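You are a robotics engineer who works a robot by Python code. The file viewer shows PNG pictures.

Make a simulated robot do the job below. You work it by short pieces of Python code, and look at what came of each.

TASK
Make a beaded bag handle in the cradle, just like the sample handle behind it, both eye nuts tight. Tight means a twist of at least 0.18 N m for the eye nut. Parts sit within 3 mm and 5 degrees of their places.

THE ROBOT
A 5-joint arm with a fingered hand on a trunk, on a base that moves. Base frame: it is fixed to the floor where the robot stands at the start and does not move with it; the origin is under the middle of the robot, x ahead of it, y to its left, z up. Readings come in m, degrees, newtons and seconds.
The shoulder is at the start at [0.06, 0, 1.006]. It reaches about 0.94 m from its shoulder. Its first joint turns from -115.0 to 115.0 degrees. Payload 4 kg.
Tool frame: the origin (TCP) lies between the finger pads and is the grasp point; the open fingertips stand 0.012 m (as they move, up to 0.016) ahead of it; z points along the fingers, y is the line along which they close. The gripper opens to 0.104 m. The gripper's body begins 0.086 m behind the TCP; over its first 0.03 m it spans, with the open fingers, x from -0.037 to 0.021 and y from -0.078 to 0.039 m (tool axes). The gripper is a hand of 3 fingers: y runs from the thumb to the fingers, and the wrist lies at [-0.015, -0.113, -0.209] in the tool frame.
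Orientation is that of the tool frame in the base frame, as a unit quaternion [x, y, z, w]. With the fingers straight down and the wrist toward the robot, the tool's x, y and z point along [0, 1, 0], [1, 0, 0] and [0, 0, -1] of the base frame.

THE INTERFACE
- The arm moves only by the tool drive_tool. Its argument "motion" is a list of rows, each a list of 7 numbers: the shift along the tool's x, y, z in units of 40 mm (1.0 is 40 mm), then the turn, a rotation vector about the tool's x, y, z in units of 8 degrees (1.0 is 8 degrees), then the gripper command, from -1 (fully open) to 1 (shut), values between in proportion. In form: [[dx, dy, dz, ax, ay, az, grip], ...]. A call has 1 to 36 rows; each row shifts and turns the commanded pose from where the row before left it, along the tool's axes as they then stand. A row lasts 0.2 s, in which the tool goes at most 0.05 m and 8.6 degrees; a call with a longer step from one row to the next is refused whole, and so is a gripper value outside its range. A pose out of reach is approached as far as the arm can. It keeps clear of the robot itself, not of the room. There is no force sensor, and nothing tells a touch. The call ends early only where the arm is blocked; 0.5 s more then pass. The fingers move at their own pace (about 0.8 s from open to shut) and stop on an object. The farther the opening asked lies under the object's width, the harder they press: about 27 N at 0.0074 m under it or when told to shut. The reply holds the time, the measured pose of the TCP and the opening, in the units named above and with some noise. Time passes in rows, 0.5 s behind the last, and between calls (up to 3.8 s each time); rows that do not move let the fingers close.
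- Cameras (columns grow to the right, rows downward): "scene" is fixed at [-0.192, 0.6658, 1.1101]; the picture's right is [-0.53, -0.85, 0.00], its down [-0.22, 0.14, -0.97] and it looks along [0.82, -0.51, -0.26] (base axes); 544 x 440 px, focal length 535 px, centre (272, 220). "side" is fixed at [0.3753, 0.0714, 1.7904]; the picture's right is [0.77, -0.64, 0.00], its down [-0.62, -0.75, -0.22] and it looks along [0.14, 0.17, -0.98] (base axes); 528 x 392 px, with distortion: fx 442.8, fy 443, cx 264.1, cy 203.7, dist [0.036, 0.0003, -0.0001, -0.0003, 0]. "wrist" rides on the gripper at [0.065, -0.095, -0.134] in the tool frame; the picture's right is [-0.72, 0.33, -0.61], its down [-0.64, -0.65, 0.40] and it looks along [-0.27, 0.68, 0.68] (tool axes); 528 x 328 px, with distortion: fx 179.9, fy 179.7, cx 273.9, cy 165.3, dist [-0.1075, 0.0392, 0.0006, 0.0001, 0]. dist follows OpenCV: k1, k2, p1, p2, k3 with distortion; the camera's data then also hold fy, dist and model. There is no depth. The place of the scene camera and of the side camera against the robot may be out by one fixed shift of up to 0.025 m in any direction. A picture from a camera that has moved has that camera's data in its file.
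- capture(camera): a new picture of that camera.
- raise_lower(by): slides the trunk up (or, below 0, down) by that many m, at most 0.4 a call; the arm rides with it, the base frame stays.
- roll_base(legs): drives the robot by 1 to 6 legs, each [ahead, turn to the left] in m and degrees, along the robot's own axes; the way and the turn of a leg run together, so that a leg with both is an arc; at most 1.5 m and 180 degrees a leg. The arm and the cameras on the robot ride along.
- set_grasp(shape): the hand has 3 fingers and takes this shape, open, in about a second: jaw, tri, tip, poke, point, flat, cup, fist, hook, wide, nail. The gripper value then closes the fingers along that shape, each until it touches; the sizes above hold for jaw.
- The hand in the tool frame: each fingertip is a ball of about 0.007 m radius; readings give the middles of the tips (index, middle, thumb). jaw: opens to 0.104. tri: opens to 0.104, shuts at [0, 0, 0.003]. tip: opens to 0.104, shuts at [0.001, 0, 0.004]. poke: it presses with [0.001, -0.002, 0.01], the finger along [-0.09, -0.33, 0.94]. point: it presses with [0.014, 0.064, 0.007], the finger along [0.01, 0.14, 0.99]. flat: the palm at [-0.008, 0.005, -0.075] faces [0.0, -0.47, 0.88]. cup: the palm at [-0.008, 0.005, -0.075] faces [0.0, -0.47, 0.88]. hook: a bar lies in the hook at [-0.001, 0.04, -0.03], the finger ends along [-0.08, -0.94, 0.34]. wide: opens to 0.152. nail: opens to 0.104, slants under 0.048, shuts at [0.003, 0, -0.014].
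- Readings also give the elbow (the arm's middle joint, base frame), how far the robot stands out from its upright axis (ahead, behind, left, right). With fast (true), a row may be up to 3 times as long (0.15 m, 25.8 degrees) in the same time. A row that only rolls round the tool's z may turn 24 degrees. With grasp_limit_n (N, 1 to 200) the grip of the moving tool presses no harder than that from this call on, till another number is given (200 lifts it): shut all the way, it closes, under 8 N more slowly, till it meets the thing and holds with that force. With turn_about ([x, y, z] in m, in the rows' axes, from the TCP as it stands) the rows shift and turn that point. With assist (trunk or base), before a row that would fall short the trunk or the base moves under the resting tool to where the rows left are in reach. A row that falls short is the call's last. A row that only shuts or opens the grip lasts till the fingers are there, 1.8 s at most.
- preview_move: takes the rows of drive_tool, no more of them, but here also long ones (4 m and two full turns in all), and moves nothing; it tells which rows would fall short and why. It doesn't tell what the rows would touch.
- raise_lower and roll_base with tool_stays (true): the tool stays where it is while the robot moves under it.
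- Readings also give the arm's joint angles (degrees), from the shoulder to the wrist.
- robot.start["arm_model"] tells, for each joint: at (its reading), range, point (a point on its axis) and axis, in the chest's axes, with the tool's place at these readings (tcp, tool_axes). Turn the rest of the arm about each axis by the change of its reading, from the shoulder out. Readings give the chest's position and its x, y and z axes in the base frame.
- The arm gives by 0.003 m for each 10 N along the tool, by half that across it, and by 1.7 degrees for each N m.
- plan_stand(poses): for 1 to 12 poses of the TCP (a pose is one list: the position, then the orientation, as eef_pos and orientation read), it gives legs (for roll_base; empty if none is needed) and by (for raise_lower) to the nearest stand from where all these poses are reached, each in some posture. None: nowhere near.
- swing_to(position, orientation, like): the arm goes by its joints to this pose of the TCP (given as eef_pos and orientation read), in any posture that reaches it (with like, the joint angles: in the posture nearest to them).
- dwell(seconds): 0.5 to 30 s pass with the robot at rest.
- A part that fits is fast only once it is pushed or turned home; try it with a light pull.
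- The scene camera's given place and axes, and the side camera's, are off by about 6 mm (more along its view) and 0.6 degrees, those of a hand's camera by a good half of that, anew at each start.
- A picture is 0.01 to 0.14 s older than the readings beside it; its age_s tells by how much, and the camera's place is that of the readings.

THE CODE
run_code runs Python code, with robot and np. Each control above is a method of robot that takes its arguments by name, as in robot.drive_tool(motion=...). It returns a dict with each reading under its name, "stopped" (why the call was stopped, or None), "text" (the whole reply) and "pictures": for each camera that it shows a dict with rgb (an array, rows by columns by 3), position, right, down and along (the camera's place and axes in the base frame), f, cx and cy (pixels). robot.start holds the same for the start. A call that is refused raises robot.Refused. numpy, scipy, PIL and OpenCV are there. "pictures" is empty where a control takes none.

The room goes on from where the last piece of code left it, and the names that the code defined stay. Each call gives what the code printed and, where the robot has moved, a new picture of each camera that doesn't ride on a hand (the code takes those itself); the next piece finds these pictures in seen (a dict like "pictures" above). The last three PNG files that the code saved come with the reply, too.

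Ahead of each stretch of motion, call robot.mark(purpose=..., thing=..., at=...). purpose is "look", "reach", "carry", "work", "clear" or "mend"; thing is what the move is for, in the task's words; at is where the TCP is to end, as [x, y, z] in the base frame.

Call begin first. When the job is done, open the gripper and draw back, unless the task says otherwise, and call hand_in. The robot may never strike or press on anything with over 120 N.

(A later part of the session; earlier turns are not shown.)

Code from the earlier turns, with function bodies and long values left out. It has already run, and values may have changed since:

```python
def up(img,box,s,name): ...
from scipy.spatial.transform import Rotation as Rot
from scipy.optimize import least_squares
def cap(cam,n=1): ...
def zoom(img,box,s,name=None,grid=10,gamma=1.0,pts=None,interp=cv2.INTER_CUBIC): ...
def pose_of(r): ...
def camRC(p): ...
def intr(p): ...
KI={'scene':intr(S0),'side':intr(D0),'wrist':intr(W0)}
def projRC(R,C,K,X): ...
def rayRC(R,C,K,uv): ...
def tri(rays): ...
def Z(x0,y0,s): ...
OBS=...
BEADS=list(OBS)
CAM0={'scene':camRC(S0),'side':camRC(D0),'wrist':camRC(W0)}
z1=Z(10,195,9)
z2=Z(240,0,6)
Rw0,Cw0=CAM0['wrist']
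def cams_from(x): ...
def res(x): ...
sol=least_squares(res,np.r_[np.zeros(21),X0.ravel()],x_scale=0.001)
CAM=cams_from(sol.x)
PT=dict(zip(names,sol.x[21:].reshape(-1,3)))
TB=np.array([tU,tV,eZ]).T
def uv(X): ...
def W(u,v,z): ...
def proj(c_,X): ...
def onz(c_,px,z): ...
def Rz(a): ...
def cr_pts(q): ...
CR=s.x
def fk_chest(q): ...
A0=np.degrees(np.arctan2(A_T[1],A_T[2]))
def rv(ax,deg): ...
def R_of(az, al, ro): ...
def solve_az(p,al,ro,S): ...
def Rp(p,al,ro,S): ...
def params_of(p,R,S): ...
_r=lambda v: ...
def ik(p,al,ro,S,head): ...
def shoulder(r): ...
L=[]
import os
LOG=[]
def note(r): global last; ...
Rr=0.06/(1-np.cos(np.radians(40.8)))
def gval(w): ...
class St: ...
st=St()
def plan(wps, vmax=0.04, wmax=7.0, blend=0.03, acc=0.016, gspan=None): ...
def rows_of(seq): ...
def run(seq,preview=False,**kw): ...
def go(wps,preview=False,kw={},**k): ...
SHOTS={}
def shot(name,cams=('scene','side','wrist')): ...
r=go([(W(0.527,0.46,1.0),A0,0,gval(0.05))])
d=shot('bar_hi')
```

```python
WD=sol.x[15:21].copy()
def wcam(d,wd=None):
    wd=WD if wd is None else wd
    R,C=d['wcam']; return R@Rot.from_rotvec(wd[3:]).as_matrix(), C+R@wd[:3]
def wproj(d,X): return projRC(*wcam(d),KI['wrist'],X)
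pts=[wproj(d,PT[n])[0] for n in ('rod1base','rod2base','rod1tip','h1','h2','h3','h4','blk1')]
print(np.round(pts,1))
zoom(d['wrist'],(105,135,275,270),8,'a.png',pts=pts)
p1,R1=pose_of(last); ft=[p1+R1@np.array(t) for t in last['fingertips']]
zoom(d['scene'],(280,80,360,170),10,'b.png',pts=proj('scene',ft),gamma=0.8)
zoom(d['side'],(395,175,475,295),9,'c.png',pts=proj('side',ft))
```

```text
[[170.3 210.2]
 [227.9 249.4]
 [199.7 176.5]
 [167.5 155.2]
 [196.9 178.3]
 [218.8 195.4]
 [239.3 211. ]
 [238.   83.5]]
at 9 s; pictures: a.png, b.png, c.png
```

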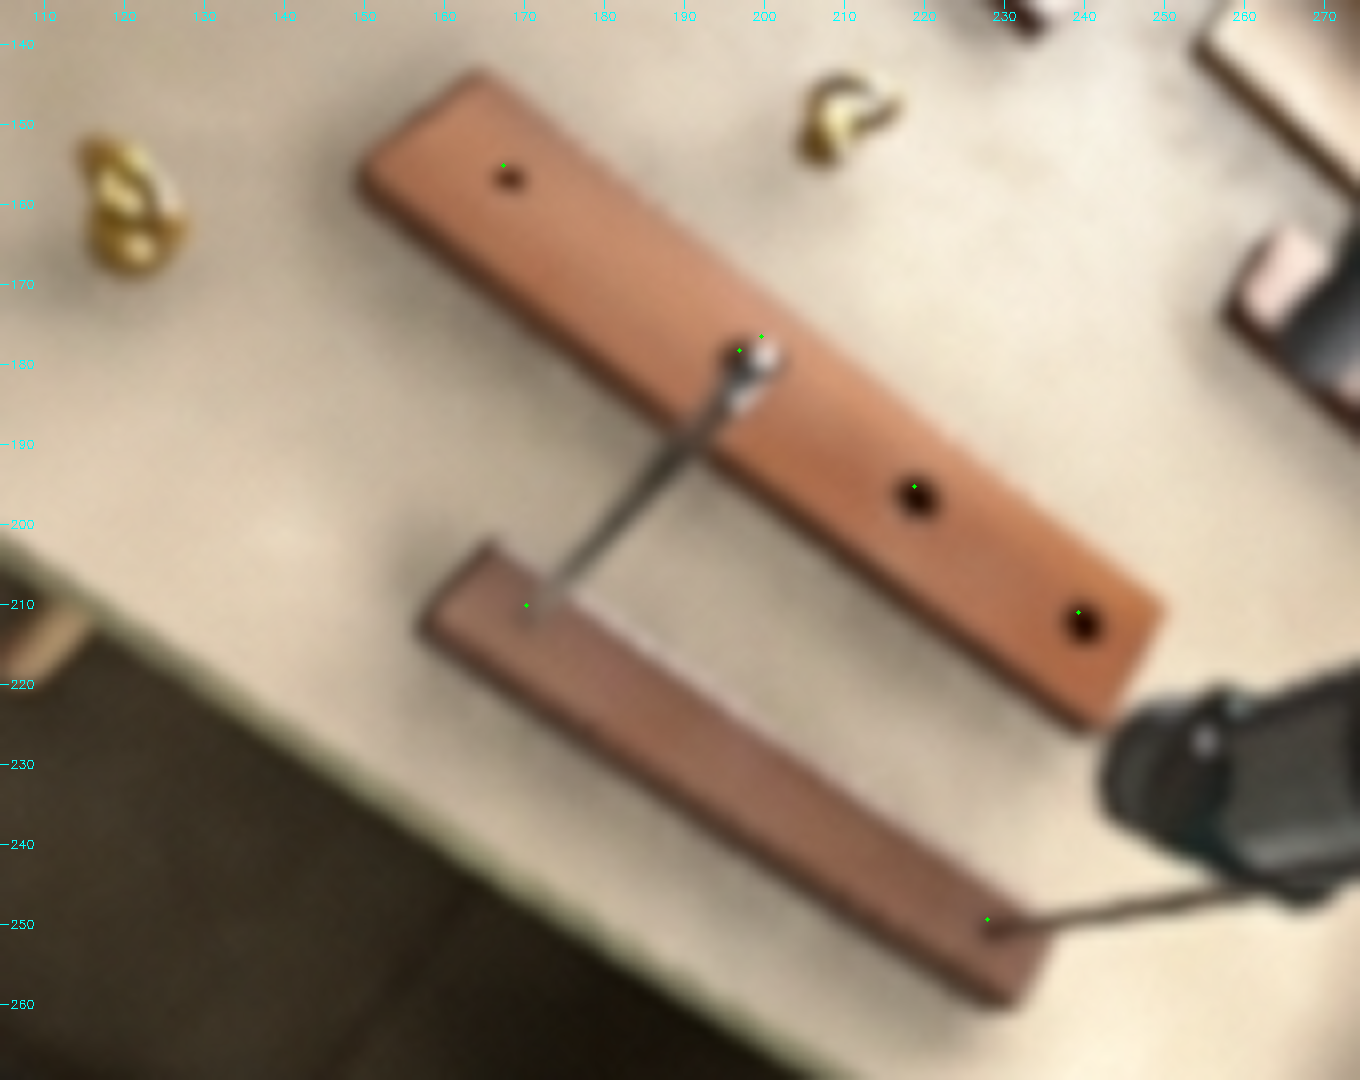

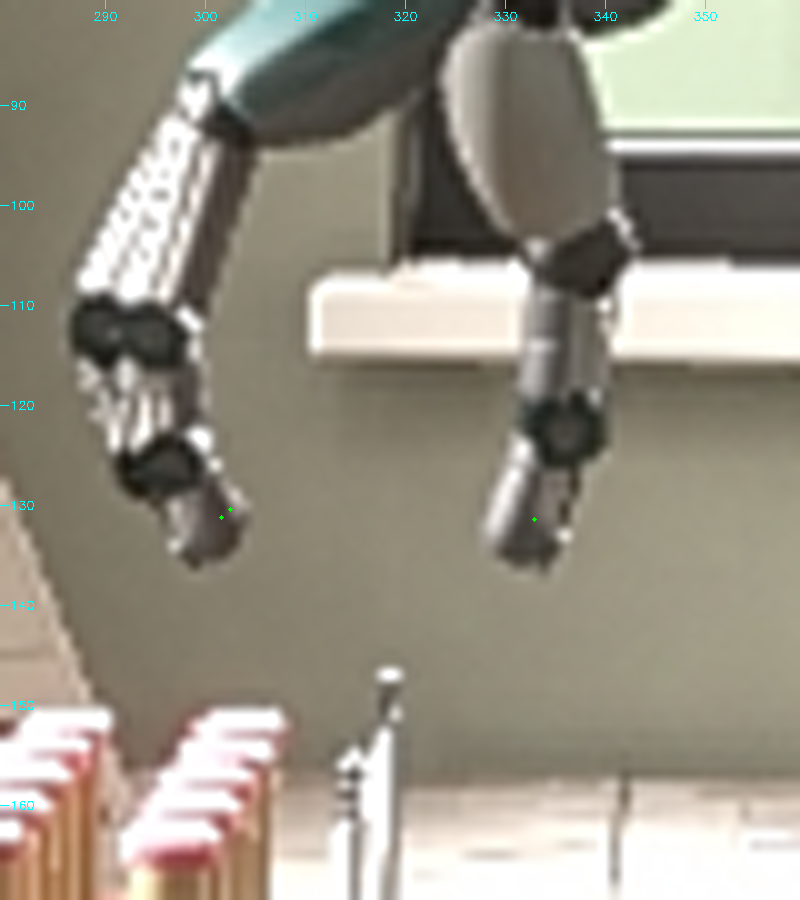

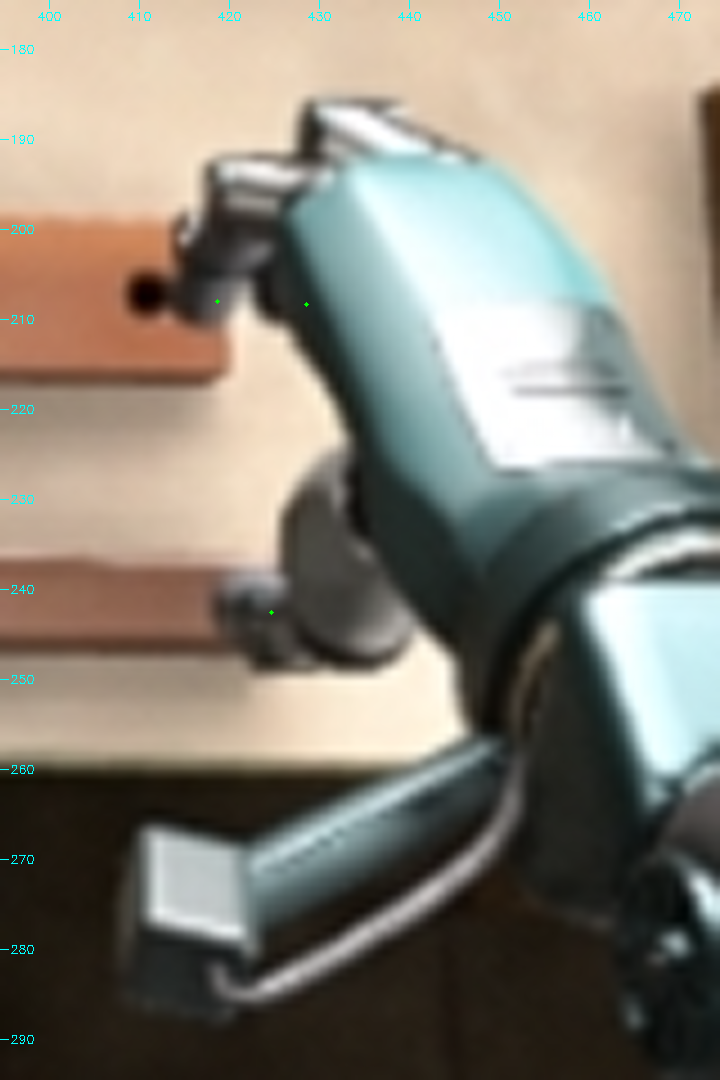

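```python
SHOTS['start']={'r':robot.start,'wcam':CAM0['wrist']}
OB=[]
for n,o in OBS.items():
    for c_,px in o.items():
        OB.append((n,'start' if c_=='wrist' else c_,np.array(px),(0.3 if n in BEADS else 0.6)*(1.5 if c_=='wrist' else 1)))
TIPS=[('start',1,'side',z1(488,213),1.0),('start',2,'side',z1(572,815),1.0),('start',0,'side',z1(395,245),1.5),('start',0,'scene',z2(258,1122),1.5),('start',2,'scene',z2(1002,1078),1.5)]
w_=Z(105,135,8)
for n,px in dict(h1=(509,177),h2=(742,360),h3=(917,495),h4=(1082,622),rod2base=(992,928),rod1base=(529,617),rod1tip=(764,356)).items(): OB.append((n,'bar_hi',np.array(w_(*px)),0.4 if n in('h1','h3','h4') else 0.8))
s_=Z(280,80,10);d_=Z(395,175,9)
TIPS+=[('bar_hi',0,'scene',s_(205,526),0.7),('bar_hi',2,'scene',s_(526,528),0.7),('bar_hi',0,'side',d_(205,297),0.7),('bar_hi',2,'side',d_(250,610),0.8)]
EXTRA=[]
def BA(verbose=False):
    global CAM,PT,WD,SH
    pn=sorted({o[0] for o in OB}); sn=sorted({o[1] for o in OB if o[1] in SHOTS}|{t[0] for t in TIPS})
    pi={n:i for i,n in enumerate(pn)}; si={n:i for i,n in enumerate(sn)}
    byv={}
    for n,v,px,s in OB: byv.setdefault(v,[]).append((pi[n],px,s))
    byv={v:(np.array([a[0] for a in l]),np.array([a[1] for a in l]),np.array([a[2] for a in l])) for v,l in byv.items()}
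    o1=21+6*len(sn)
    def views(x):
        cams=cams_from(x); out={c_:(*cams[c_],KI[c_]) for c_ in('scene','side')}; dp={}
        for n,i in si.items():
            e_=x[21+6*i:27+6*i]; dR=Rot.from_rotvec(e_[3:]).as_matrix(); p,R=pose_of(SHOTS[n]['r'])
            dp[n]=(p+e_[:3],dR@R)
            if 'wcam' in SHOTS[n]:
                Rw,Cw=wcam(SHOTS[n],x[15:21]); out[n]=(dR@Rw,p+e_[:3]+dR@(Cw-p),KI['wrist'])
        return out,dp
    def res(x,det=False):
        V,dp=views(x); X=x[o1:].reshape(-1,3); r=[x[0:3]/0.012]; D={}
        for i in range(3):
            d=x[3+6*i:9+6*i]; s=1 if i<2 else 0.55
            r+= [d[:3]/np.array([.004,.004,.007])/s, d[3:]/np.radians(0.4)/s]
        e_=x[21:o1].reshape(-1,6); r+=[(e_[:,:3]/0.0005).ravel(),(e_[:,3:]/np.radians(0.12)).ravel()]
        for v,(ii,px,s) in byv.items():
            e2=projRC(*V[v],X[ii])-px; r.append((e2/s[:,None]).ravel()); D[v]={pn[i]:np.round(q,1).tolist() for i,q in zip(ii,e2)}
        zb=X[[pi[n] for n in BEADS],2]; r.append((zb-zb.mean())/0.0003)
        P_=lambda n:X[pi[n]]
        r.append((P_('rod1base')-P_('rod1tip'))[:2]/0.0003); r.append((P_('rod2base')-P_('rod2tip'))[:2]/0.0003)
        r.append([(P_('rod1base')-P_('rod2base'))[2]/0.0003,(P_('rod1tip')-P_('rod2tip'))[2]/0.0003])
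        for fn in EXTRA: r.append(fn(P_))
        for sh,k,c_,px,s in TIPS:
            p,R=dp[sh]; e2=projRC(*V[c_],p+R@np.array(SHOTS[sh]['r']['fingertips'][k]))[0]-px; r.append(e2/s); D[(sh,k,c_)]=np.round(e2,1)
        return D if det else np.concatenate(r)
    x0=np.r_[BA.x,np.zeros(6*len(sn)),np.array([PT[n] for n in pn]).ravel()]
    s=least_squares(res,x0,x_scale=0.001,loss='soft_l1',f_scale=2)
    BA.x=s.x[:21]; cams=cams_from(s.x); CAM={c_:cams[c_] for c_ in('scene','side')}; WD=s.x[15:21].copy()
    PT.update(dict(zip(pn,s.x[o1:].reshape(-1,3)))); SH=views(s.x)
    sd=np.sqrt(np.diag(np.linalg.inv(s.jac.T@s.jac))); BA.sd=dict(zip(pn,sd[o1:].reshape(-1,3)))
    print('cost',round(s.cost,1),np.round(s.x[:21],4))
    if verbose:
        for k,v in res(s.x,True).items():
            if k not in('scene','side','start'): print(k,v)
BA.x=sol.x[:21].copy(); BA(True)
for n in ('rod1base','rod2base','rod1tip','ccube1','bcube2','cr_a','cr_b'): print(n,np.round(uv(PT[n]),4),np.round(BA.sd[n],4))
```

```text
cost 14.3 [ 0.0123  0.0052 -0.0008 -0.0009  0.0006 -0.0018 -0.0053  0.0082 -0.0004
  0.0014 -0.0004 -0.0007  0.0039 -0.0004 -0.0003  0.0026 -0.0021  0.0006
  0.0009  0.0029  0.0018]
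bar_hi {'h1': [-0.0, -0.1], 'h2': [0.0, -0.0], 'h3': [0.0, 0.0], 'h4': [0.0, -0.0], 'rod2base': [-0.0, 0.2], 'rod1base': [0.0, -0.0], 'rod1tip': [0.2, -0.2]}
('start', 1, 'side') [0.3 0.7]
('start', 2, 'side') [-1.  0.]
('start', 0, 'side') [0.8 0.4]
('start', 0, 'scene') [-1.1  0.3]
('start', 2, 'scene') [-0.8 -0. ]
('bar_hi', 0, 'scene') [ 0.6 -0.2]
('bar_hi', 2, 'scene') [-0.2 -0.2]
('bar_hi', 0, 'side') [-0.3 -0.1]
('bar_hi', 2, 'side') [ 0.8 -0.5]
rod1base [0.4673 0.4582 0.8017] [0.0012 0.001  0.0015]
rod2base [0.5914 0.4582 0.8016] [0.0014 0.0012 0.0015]
rod1tip [0.4673 0.4583 0.9573] [0.0011 0.001  0.0013]
ccube1 [-0.0971  0.54    0.8024] [0.0011 0.0011 0.001 ]
bcube2 [0.1732 0.4557 0.8025] [0.001 0.001 0.001]
cr_a [-0.1076  0.633   0.7894] [0.0017 0.0014 0.0015]
cr_b [0.0914 0.6335 0.7894] [0.0017 0.0013 0.0015]
at 9 s; pictures: none, as the robot has not moved
```

```python
tgt=W(0.5285,0.458,0.7975)
robot.mark(purpose='reach',thing='core bar with the two rods',at=tgt.tolist())
r=go([(tgt,A0,0,gval(0.046))],vmax=0.035,acc=0.012)
d=shot('bar_lo')
pts=[wproj(d,PT[n])[0] for n in ('rod1base','rod2base','h1','h2','h3','h4')]
zoom(d['wrist'],(150,110,350,290),6,'a.png',pts=pts)
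p1,R1=pose_of(last); ft=[p1+R1@np.array(t) for t in last['fingertips']]
zoom(d['scene'],(280,140,360,255),9,'b.png',pts=proj('scene',ft),gamma=1.2)
```

```text
t 11.2 uvz [0.5291 0.4567 0.795 ] open 0.0462 q [-90.3, 54.2, 0.0, 134.1, 0.0, -45.3, -0.2] stop None
  err mm [ 0.6 -1.3 -2.5] deg [ 0.04 -0.11  0.25] rows 9 tips [[0.006, 0.0304, 0.0043], [-0.0114, 0.0311, 0.0035], [0.0, -0.0316, 0.0032]]
at 11 s; pictures: scene, side, a.png, b.png
```

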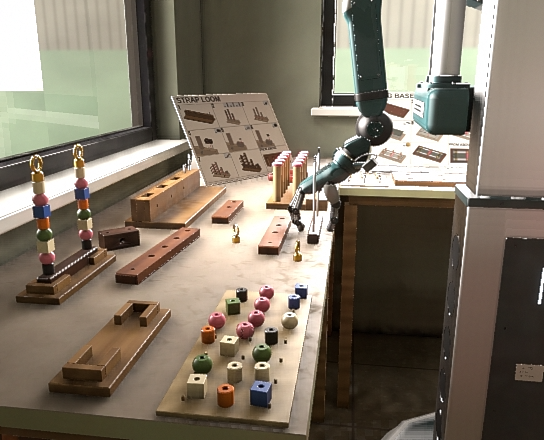

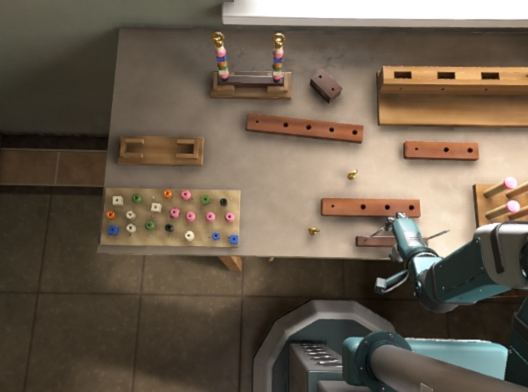

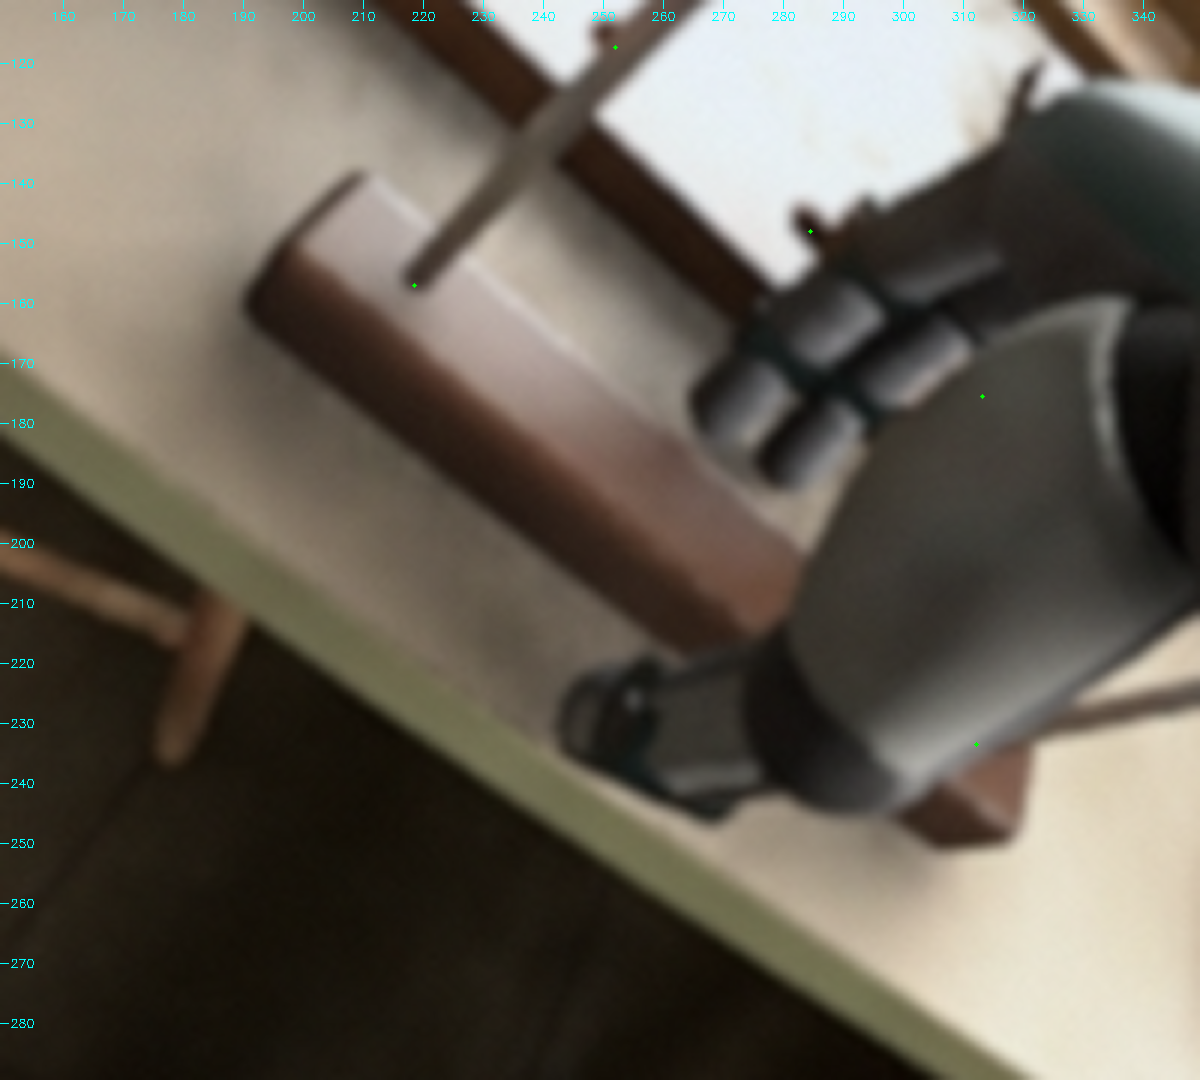

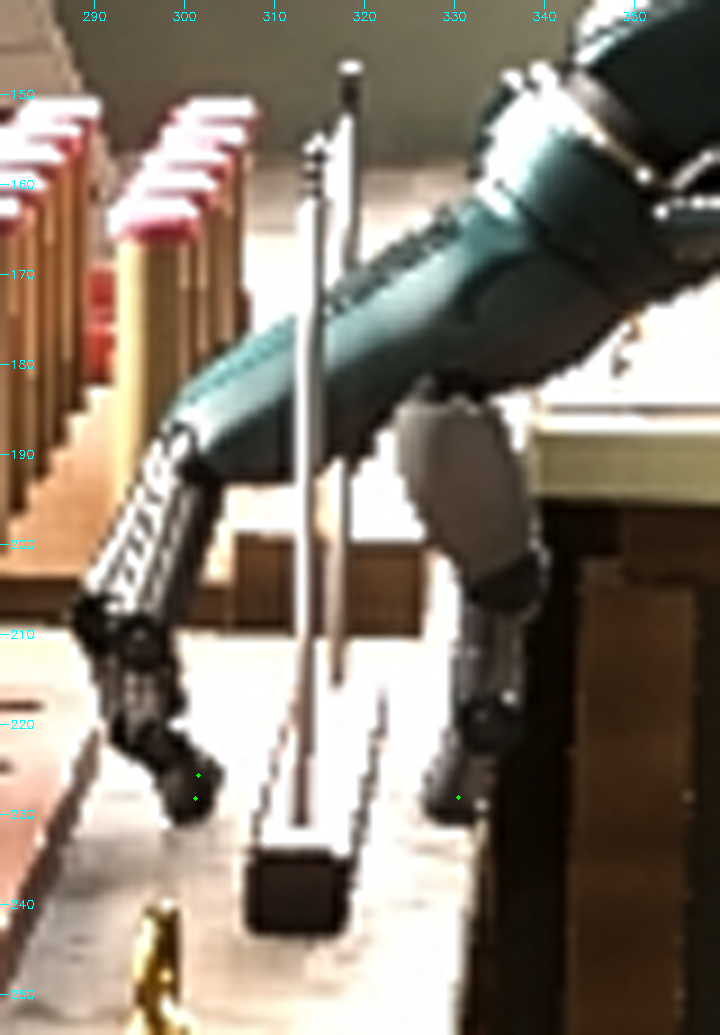

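```python
w_=Z(150,110,6); s_=Z(280,140,9)
OB+=[('rod1base','bar_lo',np.array(w_(417,279)),0.6),('h2','bar_lo',np.array(w_(606,36)),1.0),('h3','bar_lo',np.array(w_(808,222)),1.0)]
TIPS+=[('bar_lo',0,'scene',s_(189,795),0.7),('bar_lo',2,'scene',s_(456,793),0.7)]
def grip(g_,n=1,**kw):
    r=robot.drive_tool(motion=[[0,0,0,0,0,0,float(g_)]]*n,**kw); st.g=g_; note(r)
    pm,Rm=pose_of(r); print('  err mm',np.round(uv(pm-st.p)*1000,1),'tips',r['fingertips']); return r
r=grip(1.0)
d=shot('bar_grip')
robot.mark(purpose='carry',thing='core bar with the two rods',at=W(-0.011,0.667,0.805).tolist())
r=go([(W(0.5285,0.459,0.86),A0,0,1.0)],vmax=0.025,acc=0.008)
d=shot('bar_up')
zoom(SHOTS['bar_grip']['wrist'],(150,110,350,290),5,'a.png')
zoom(d['wrist'],(150,110,350,290),5,'b.png')
zoom(d['scene'],(280,110,360,255),7,'c.png',gamma=1.2)
```

```text
t 12.8 uvz [0.5292 0.4562 0.7953] open 0.0169 q [-90.2, 54.1, 0.0, 134.2, 0.0, -45.4, -0.2] stop None
  err mm [ 0.7 -1.8 -2.2] tips [[0.0063, 0.016, 0.0041], [-0.011, 0.0163, 0.0041], [-0.0004, -0.016, 0.003]]
t 14.4 uvz [0.5304 0.4579 0.8589] open 0.0163 q [-90.3, 41.6, 0.0, 139.4, 0.0, -38.1, -0.1] stop None
  err mm [ 1.9 -1.1 -1.1] deg [ 0.04 -0.11  0.25] rows 6 tips [[0.0047, 0.0156, 0.0042], [-0.011, 0.0163, 0.0041], [-0.0004, -0.016, 0.003]]
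at 14 s; pictures: scene, side, a.png, b.png, c.png
```

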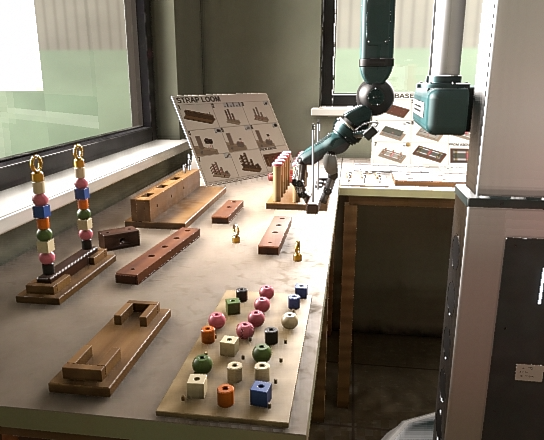

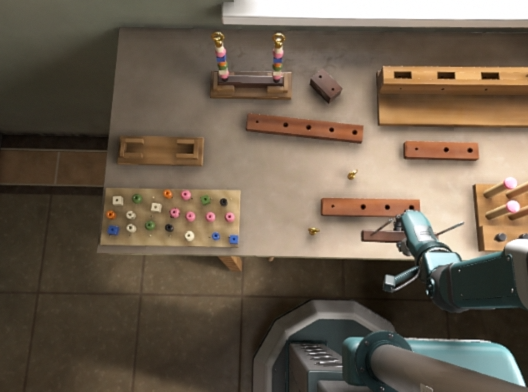

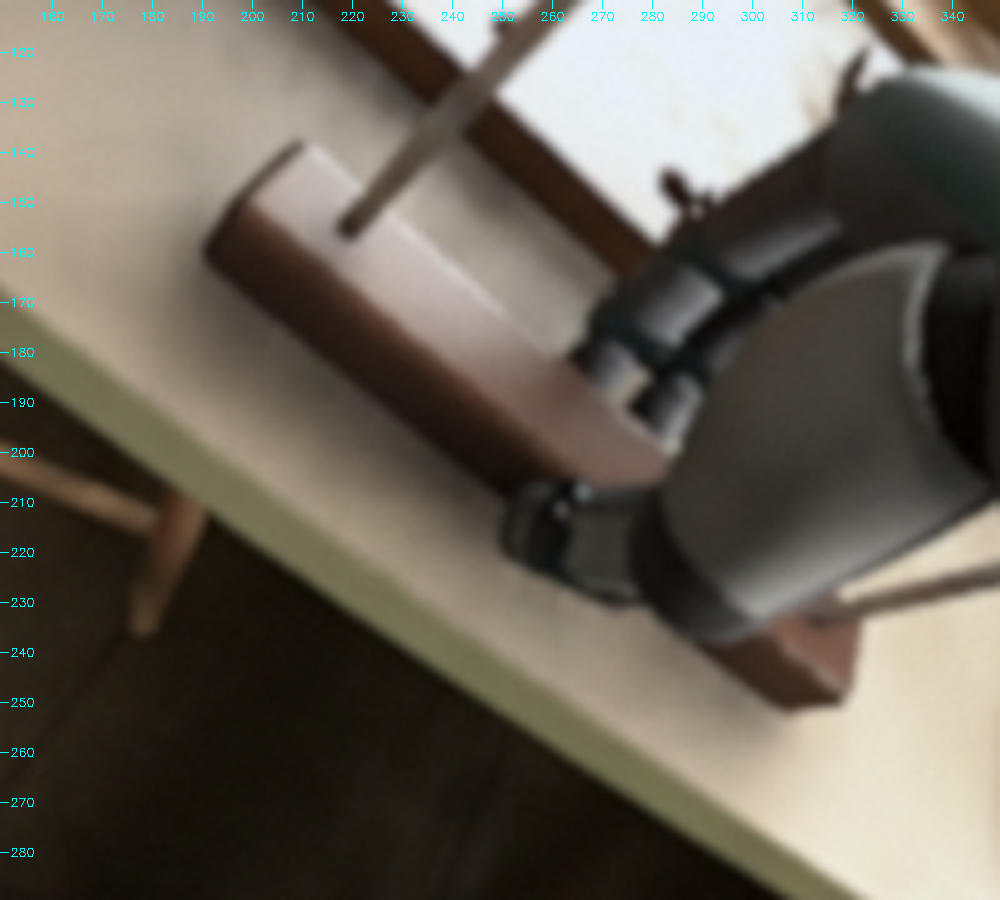

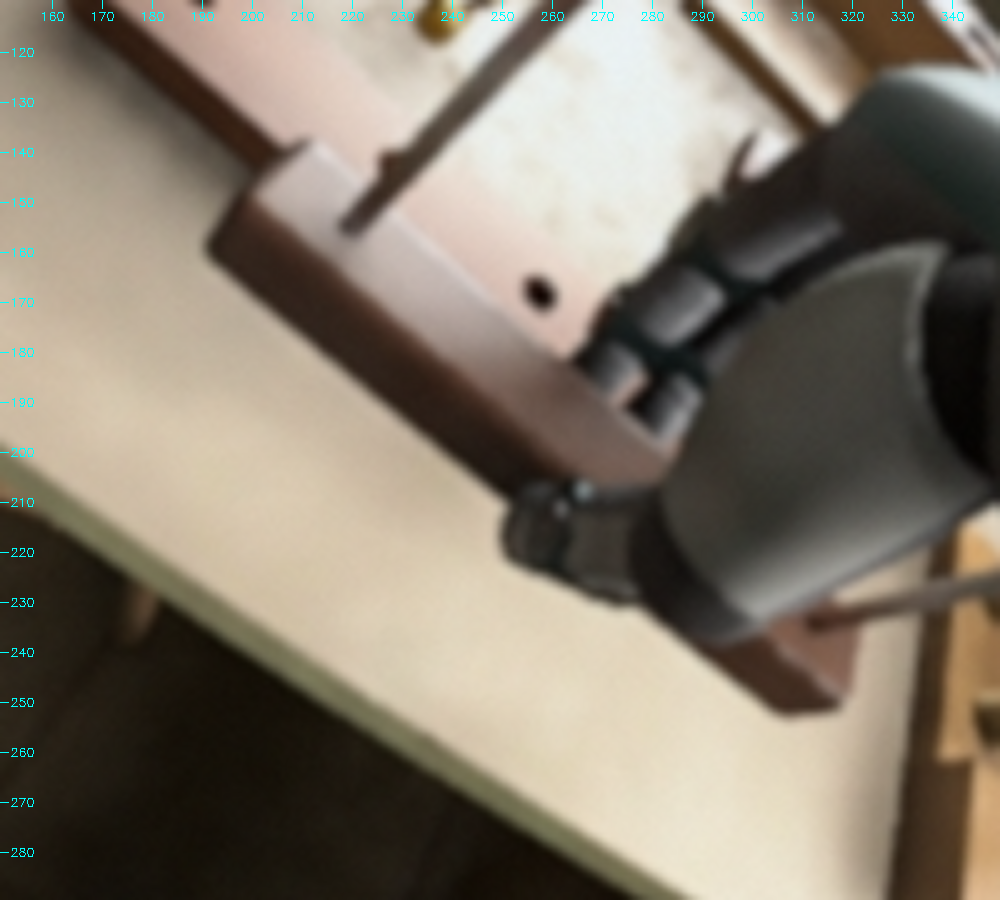

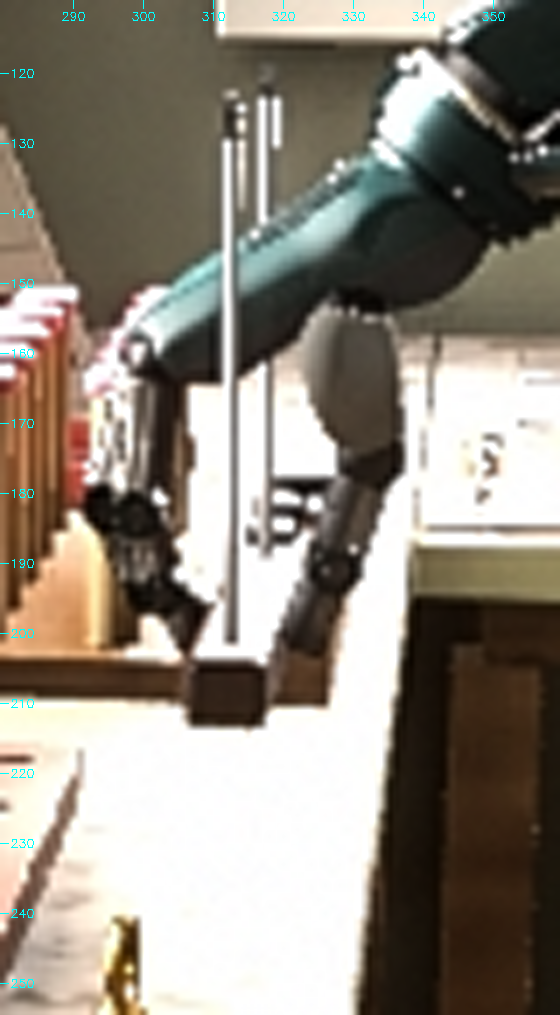

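```python
BA()
s=least_squares(lambda q:np.concatenate([proj(c_,X)[0]-px for c_,px,X in cr_pts(q)]),CR,x_scale=0.001); CR=s.x; print(np.round(CR,4))
for n in ('rod1base','rod2base','rod1tip'): print(n,np.round(uv(PT[n]),4))
zoom(d['side'],(350,205,480,260),10,'a.png')
zoom(d['wrist'],(180,125,335,260),8,'b.png',gamma=0.8)
zoom(d['scene'],(295,110,335,220),10,'c.png',gamma=1.2)
```

```text
cost 17.2 [ 0.0128  0.0053 -0.001  -0.0007  0.0005 -0.002  -0.0056  0.0086 -0.0012
  0.0014 -0.0007 -0.0001  0.003  -0.0009 -0.0003  0.0022 -0.0013  0.0006
  0.002   0.0032  0.0025]
[-0.0095  0.6664  0.0024  0.0807  0.0127  0.0095  0.8041  0.7903  0.0408
  0.0997  0.0344  0.7796]
rod1base [0.4672 0.4581 0.8018]
rod2base [0.5908 0.458  0.8018]
rod1tip [0.4672 0.4581 0.9569]
at 14 s; pictures: a.png, b.png, c.png
```

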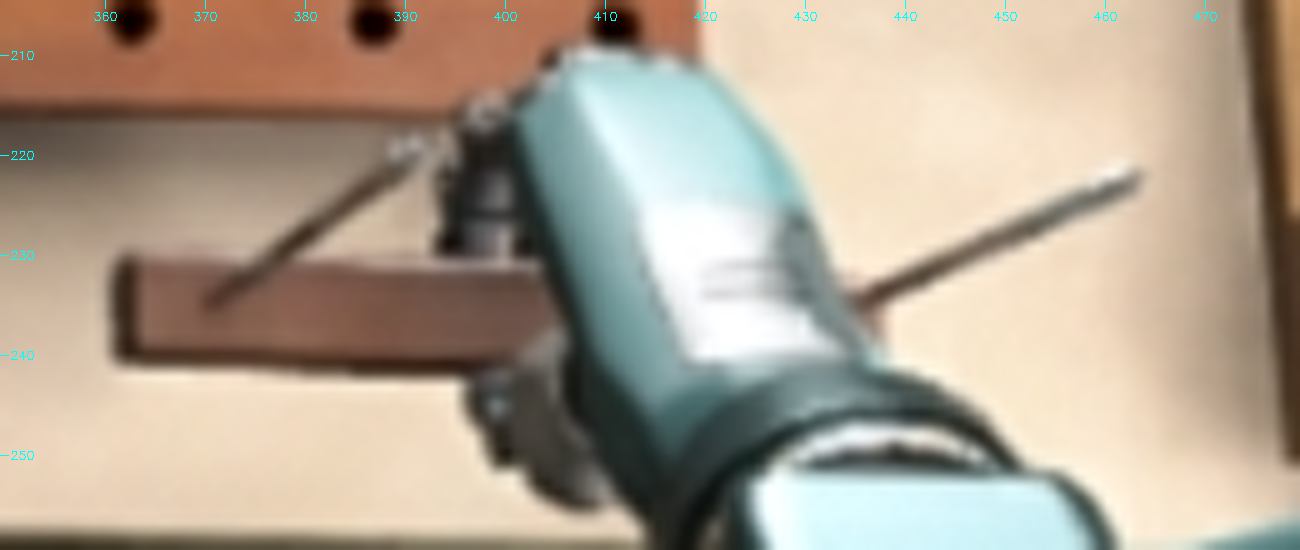

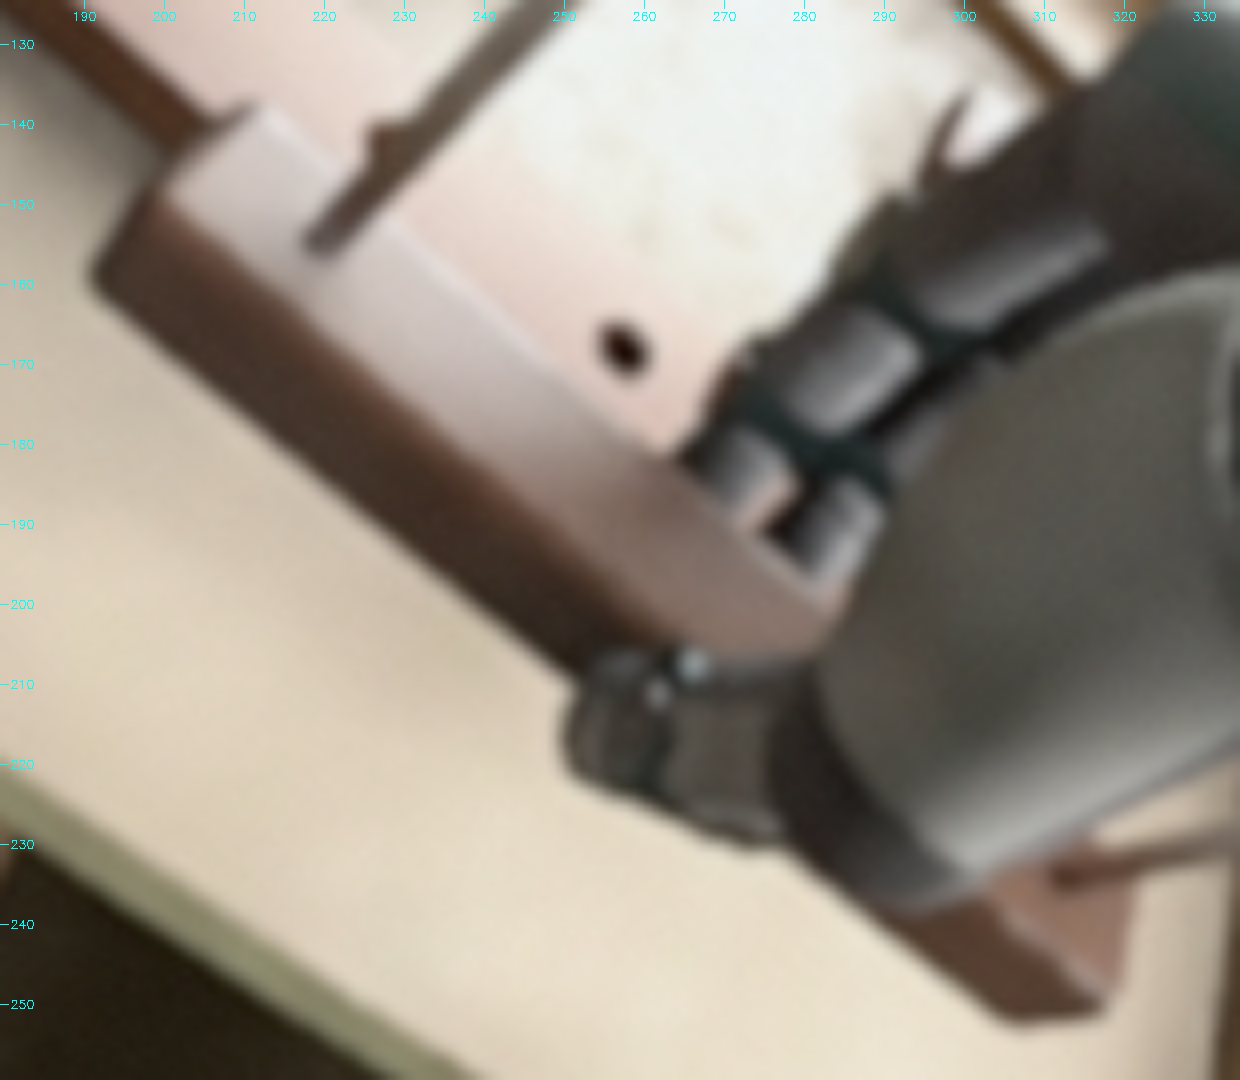

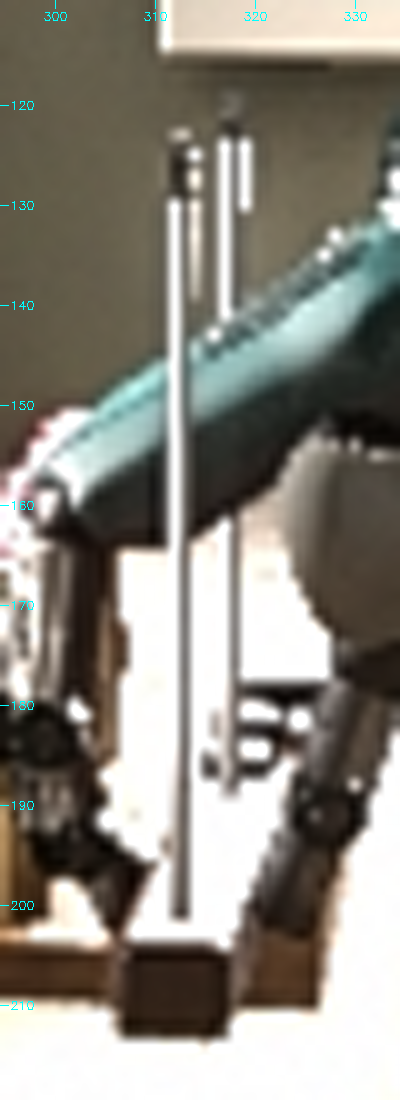

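```python
def VP(d,v,X): return wproj(d,X) if v=='wrist' else proj(v,X)
HS=0.0619; HL=0.078; HW=0.0105; BH=0.021; RL=0.155
BP=dict(b1=(-HS,0,0),b2=(HS,0,0),t1=(-HS,0,RL),t2=(HS,0,RL),lnb=(-HL,-HW,-BH),rnb=(HL,-HW,-BH),lfb=(-HL,HW,-BH),lft=(-HL,HW,0),lnt=(-HL,-HW,0),rnt=(HL,-HW,0))
def fit_bar(d,obs,x0):
    def P_(x,n): return TB@(x[:3]+Rot.from_rotvec(x[3:]).as_matrix()@np.array(BP[n]))
    s=least_squares(lambda x:np.concatenate([(VP(d,v,P_(x,n))[0]-px)/sg for v,n,px,sg in obs]),x0,x_scale=0.001)
    print(np.round(s.x[:3],4),np.round(np.degrees(s.x[3:]),2),np.round(s.fun,1)); return s.x
a_=Z(350,205,10);b_=Z(180,125,8);c_z=Z(295,110,10)
xb=fit_bar(d,[('side','b1',a_(209,305),.5),('side','t1',a_(424,146),.7),('side','t2',a_(1134,177),.5),('wrist','b1',b_(320,242),.5),('wrist','b2',b_(1066,879),.5),
 ('scene','b1',c_z(180,915),.4),('scene','b2',c_z(228,792),.5),('scene','t1',c_z(183,135),.4),('scene','t2',c_z(233,100),.4),('wrist','lnb',b_(86,282),1),('wrist','rnb',b_(1012,1030),1),('scene','lfb',c_z(118,1036),.5),('scene','lnb',c_z(228,1038),.5)],np.r_[0.53,0.458,0.865,0,0,0])
print(uv(pose_of(last)[0]),uv(st.p))
```

```text
[0.5297 0.4593 0.8635] [-1.17  0.07 -1.2 ] [ 2.2 -0.8  0.6  0.3  1.   0.  -0.6  0.5 -1.4 -0.7 -0.4  0.7  0.4  0.1
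 -0.6 -0.3  0.2 -3.8 -0.8  0.9 -0.8 -0.3 -0.   0.4 -0.9  0.5]
[0.53042644 0.45785182 0.8589    ] [0.5285 0.459  0.86  ]
at 14 s; pictures: none, as the robot has not moved
```

```python
def rebase(r):
    # carry the commanded pose along with the base
    st.S=shoulder(r); st.p,st.R=pose_of(r); _,st.al,st.ro,_=params_of(st.p,st.R,st.S); st.R=Rp(st.p,st.al,st.ro,st.S)
r=note(robot.roll_base(legs=[[-0.5226,0]]))
print(r['text']); print(uv(shoulder(r)))
rebase(r); print(st.al,st.ro)
d=shot('bar_base')
zoom(d['wrist'],(100,20,400,300),4,'a.png',grid=20)
```

```text
t 17.3 uvz [-0.0052  0.4571  0.8582] open 0.0156 q [-90.3, 41.6, 0.0, 139.4, 0.0, -38.1, -0.2] stop None
t: 17.3
eef_pos: [0.2947, 0.3494, 0.8582]
orientation: [0.343, 0.939, -0.001, 0.002]
opening: 0.0156
shape: jaw
fingertips: [[0.0083, 0.0148, 0.0044], [-0.011, 0.0163, 0.0041], [0.0003, -0.0166, 0.0024]]
joint angles: [-90.3, 41.6, 0.0, 139.4, 0.0, -38.1, -0.2]
elbow: [0.2137, 0.2264, 1.4208]
trunk travel left (down, up): [-0.707, 0.283]
robot x, y, heading: [0.0063, 0.0719, -40.3]
stands out: [0.286, 0.286, 0.453, 0.326]
chest position: [0.004, 0.0748, 1.1937]
chest axes: [[0.76, -0.65, 0.0012], [0.65, 0.76, -0.0003], [-0.0007, 0.001, 1.0]]
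[0.0141545  0.05951008 1.193772  ]
36.97439567826696 -0.05365726886692545
at 17 s; pictures: scene, side, a.png
```

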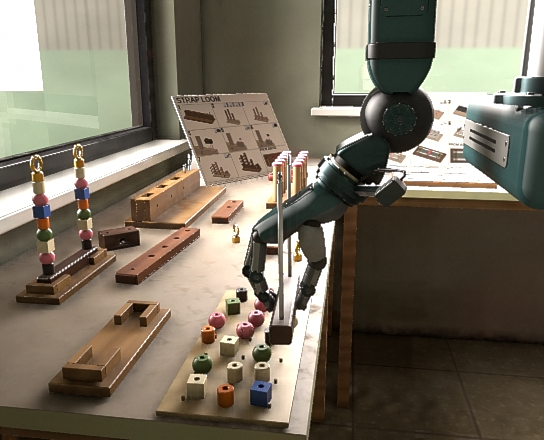

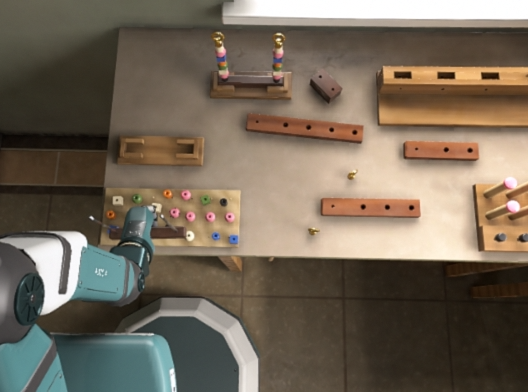

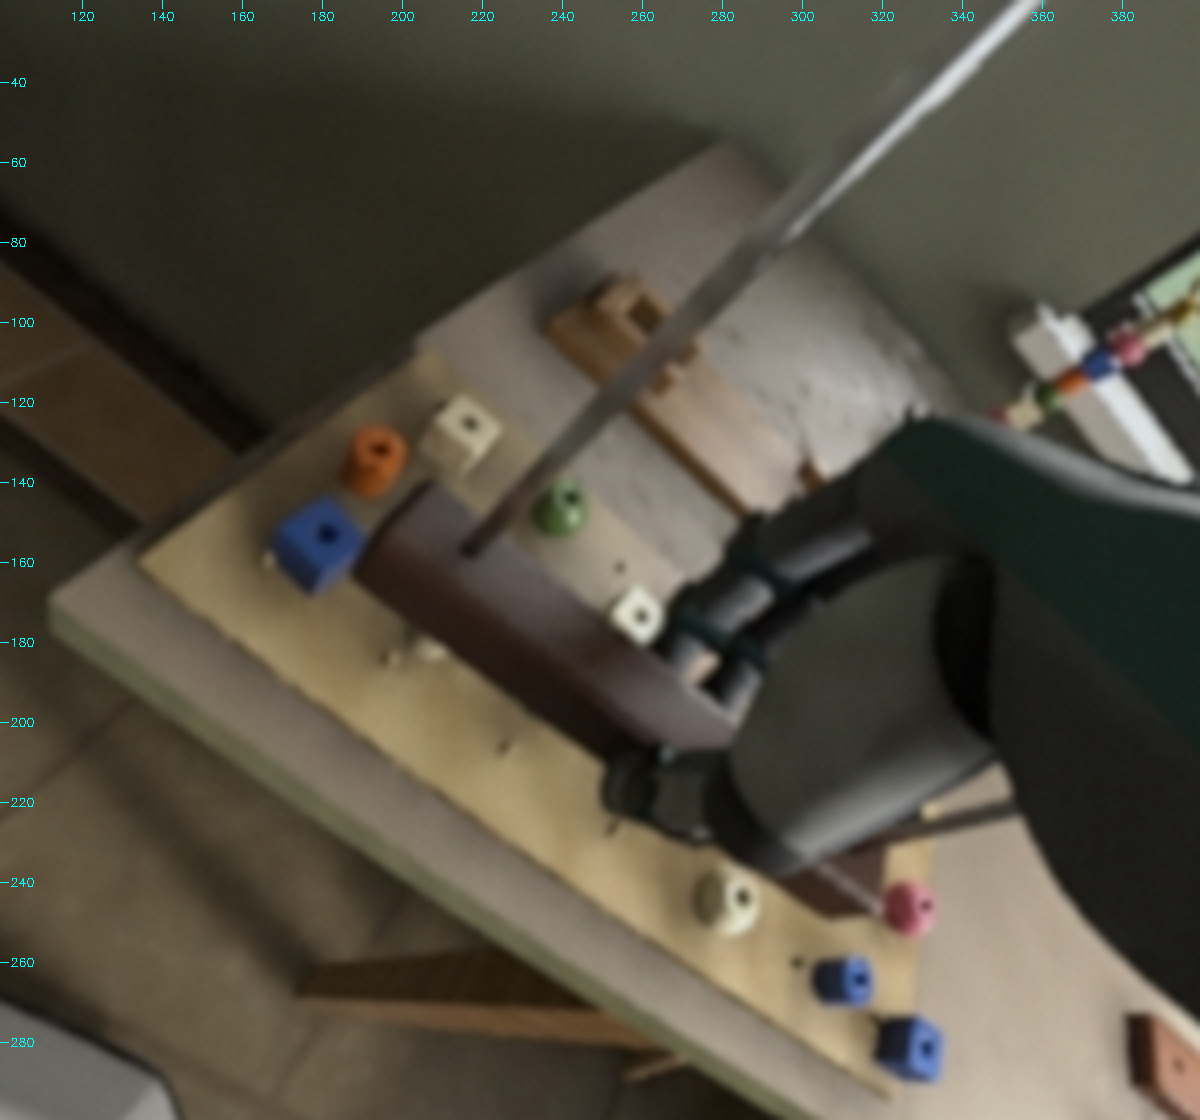

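```python
zoom(d['side'],(75,200,205,260),10,'a.png',gamma=0.8)
zoom(d['wrist'],(160,115,340,295),7,'b.png',gamma=0.7,pts=[wproj(d,PT[n])[0] for n in BEADS])
zoom(d['scene'],(235,140,335,355),6,'c.png',gamma=0.8)
```

```text
at 17 s; pictures: a.png, b.png, c.png
```

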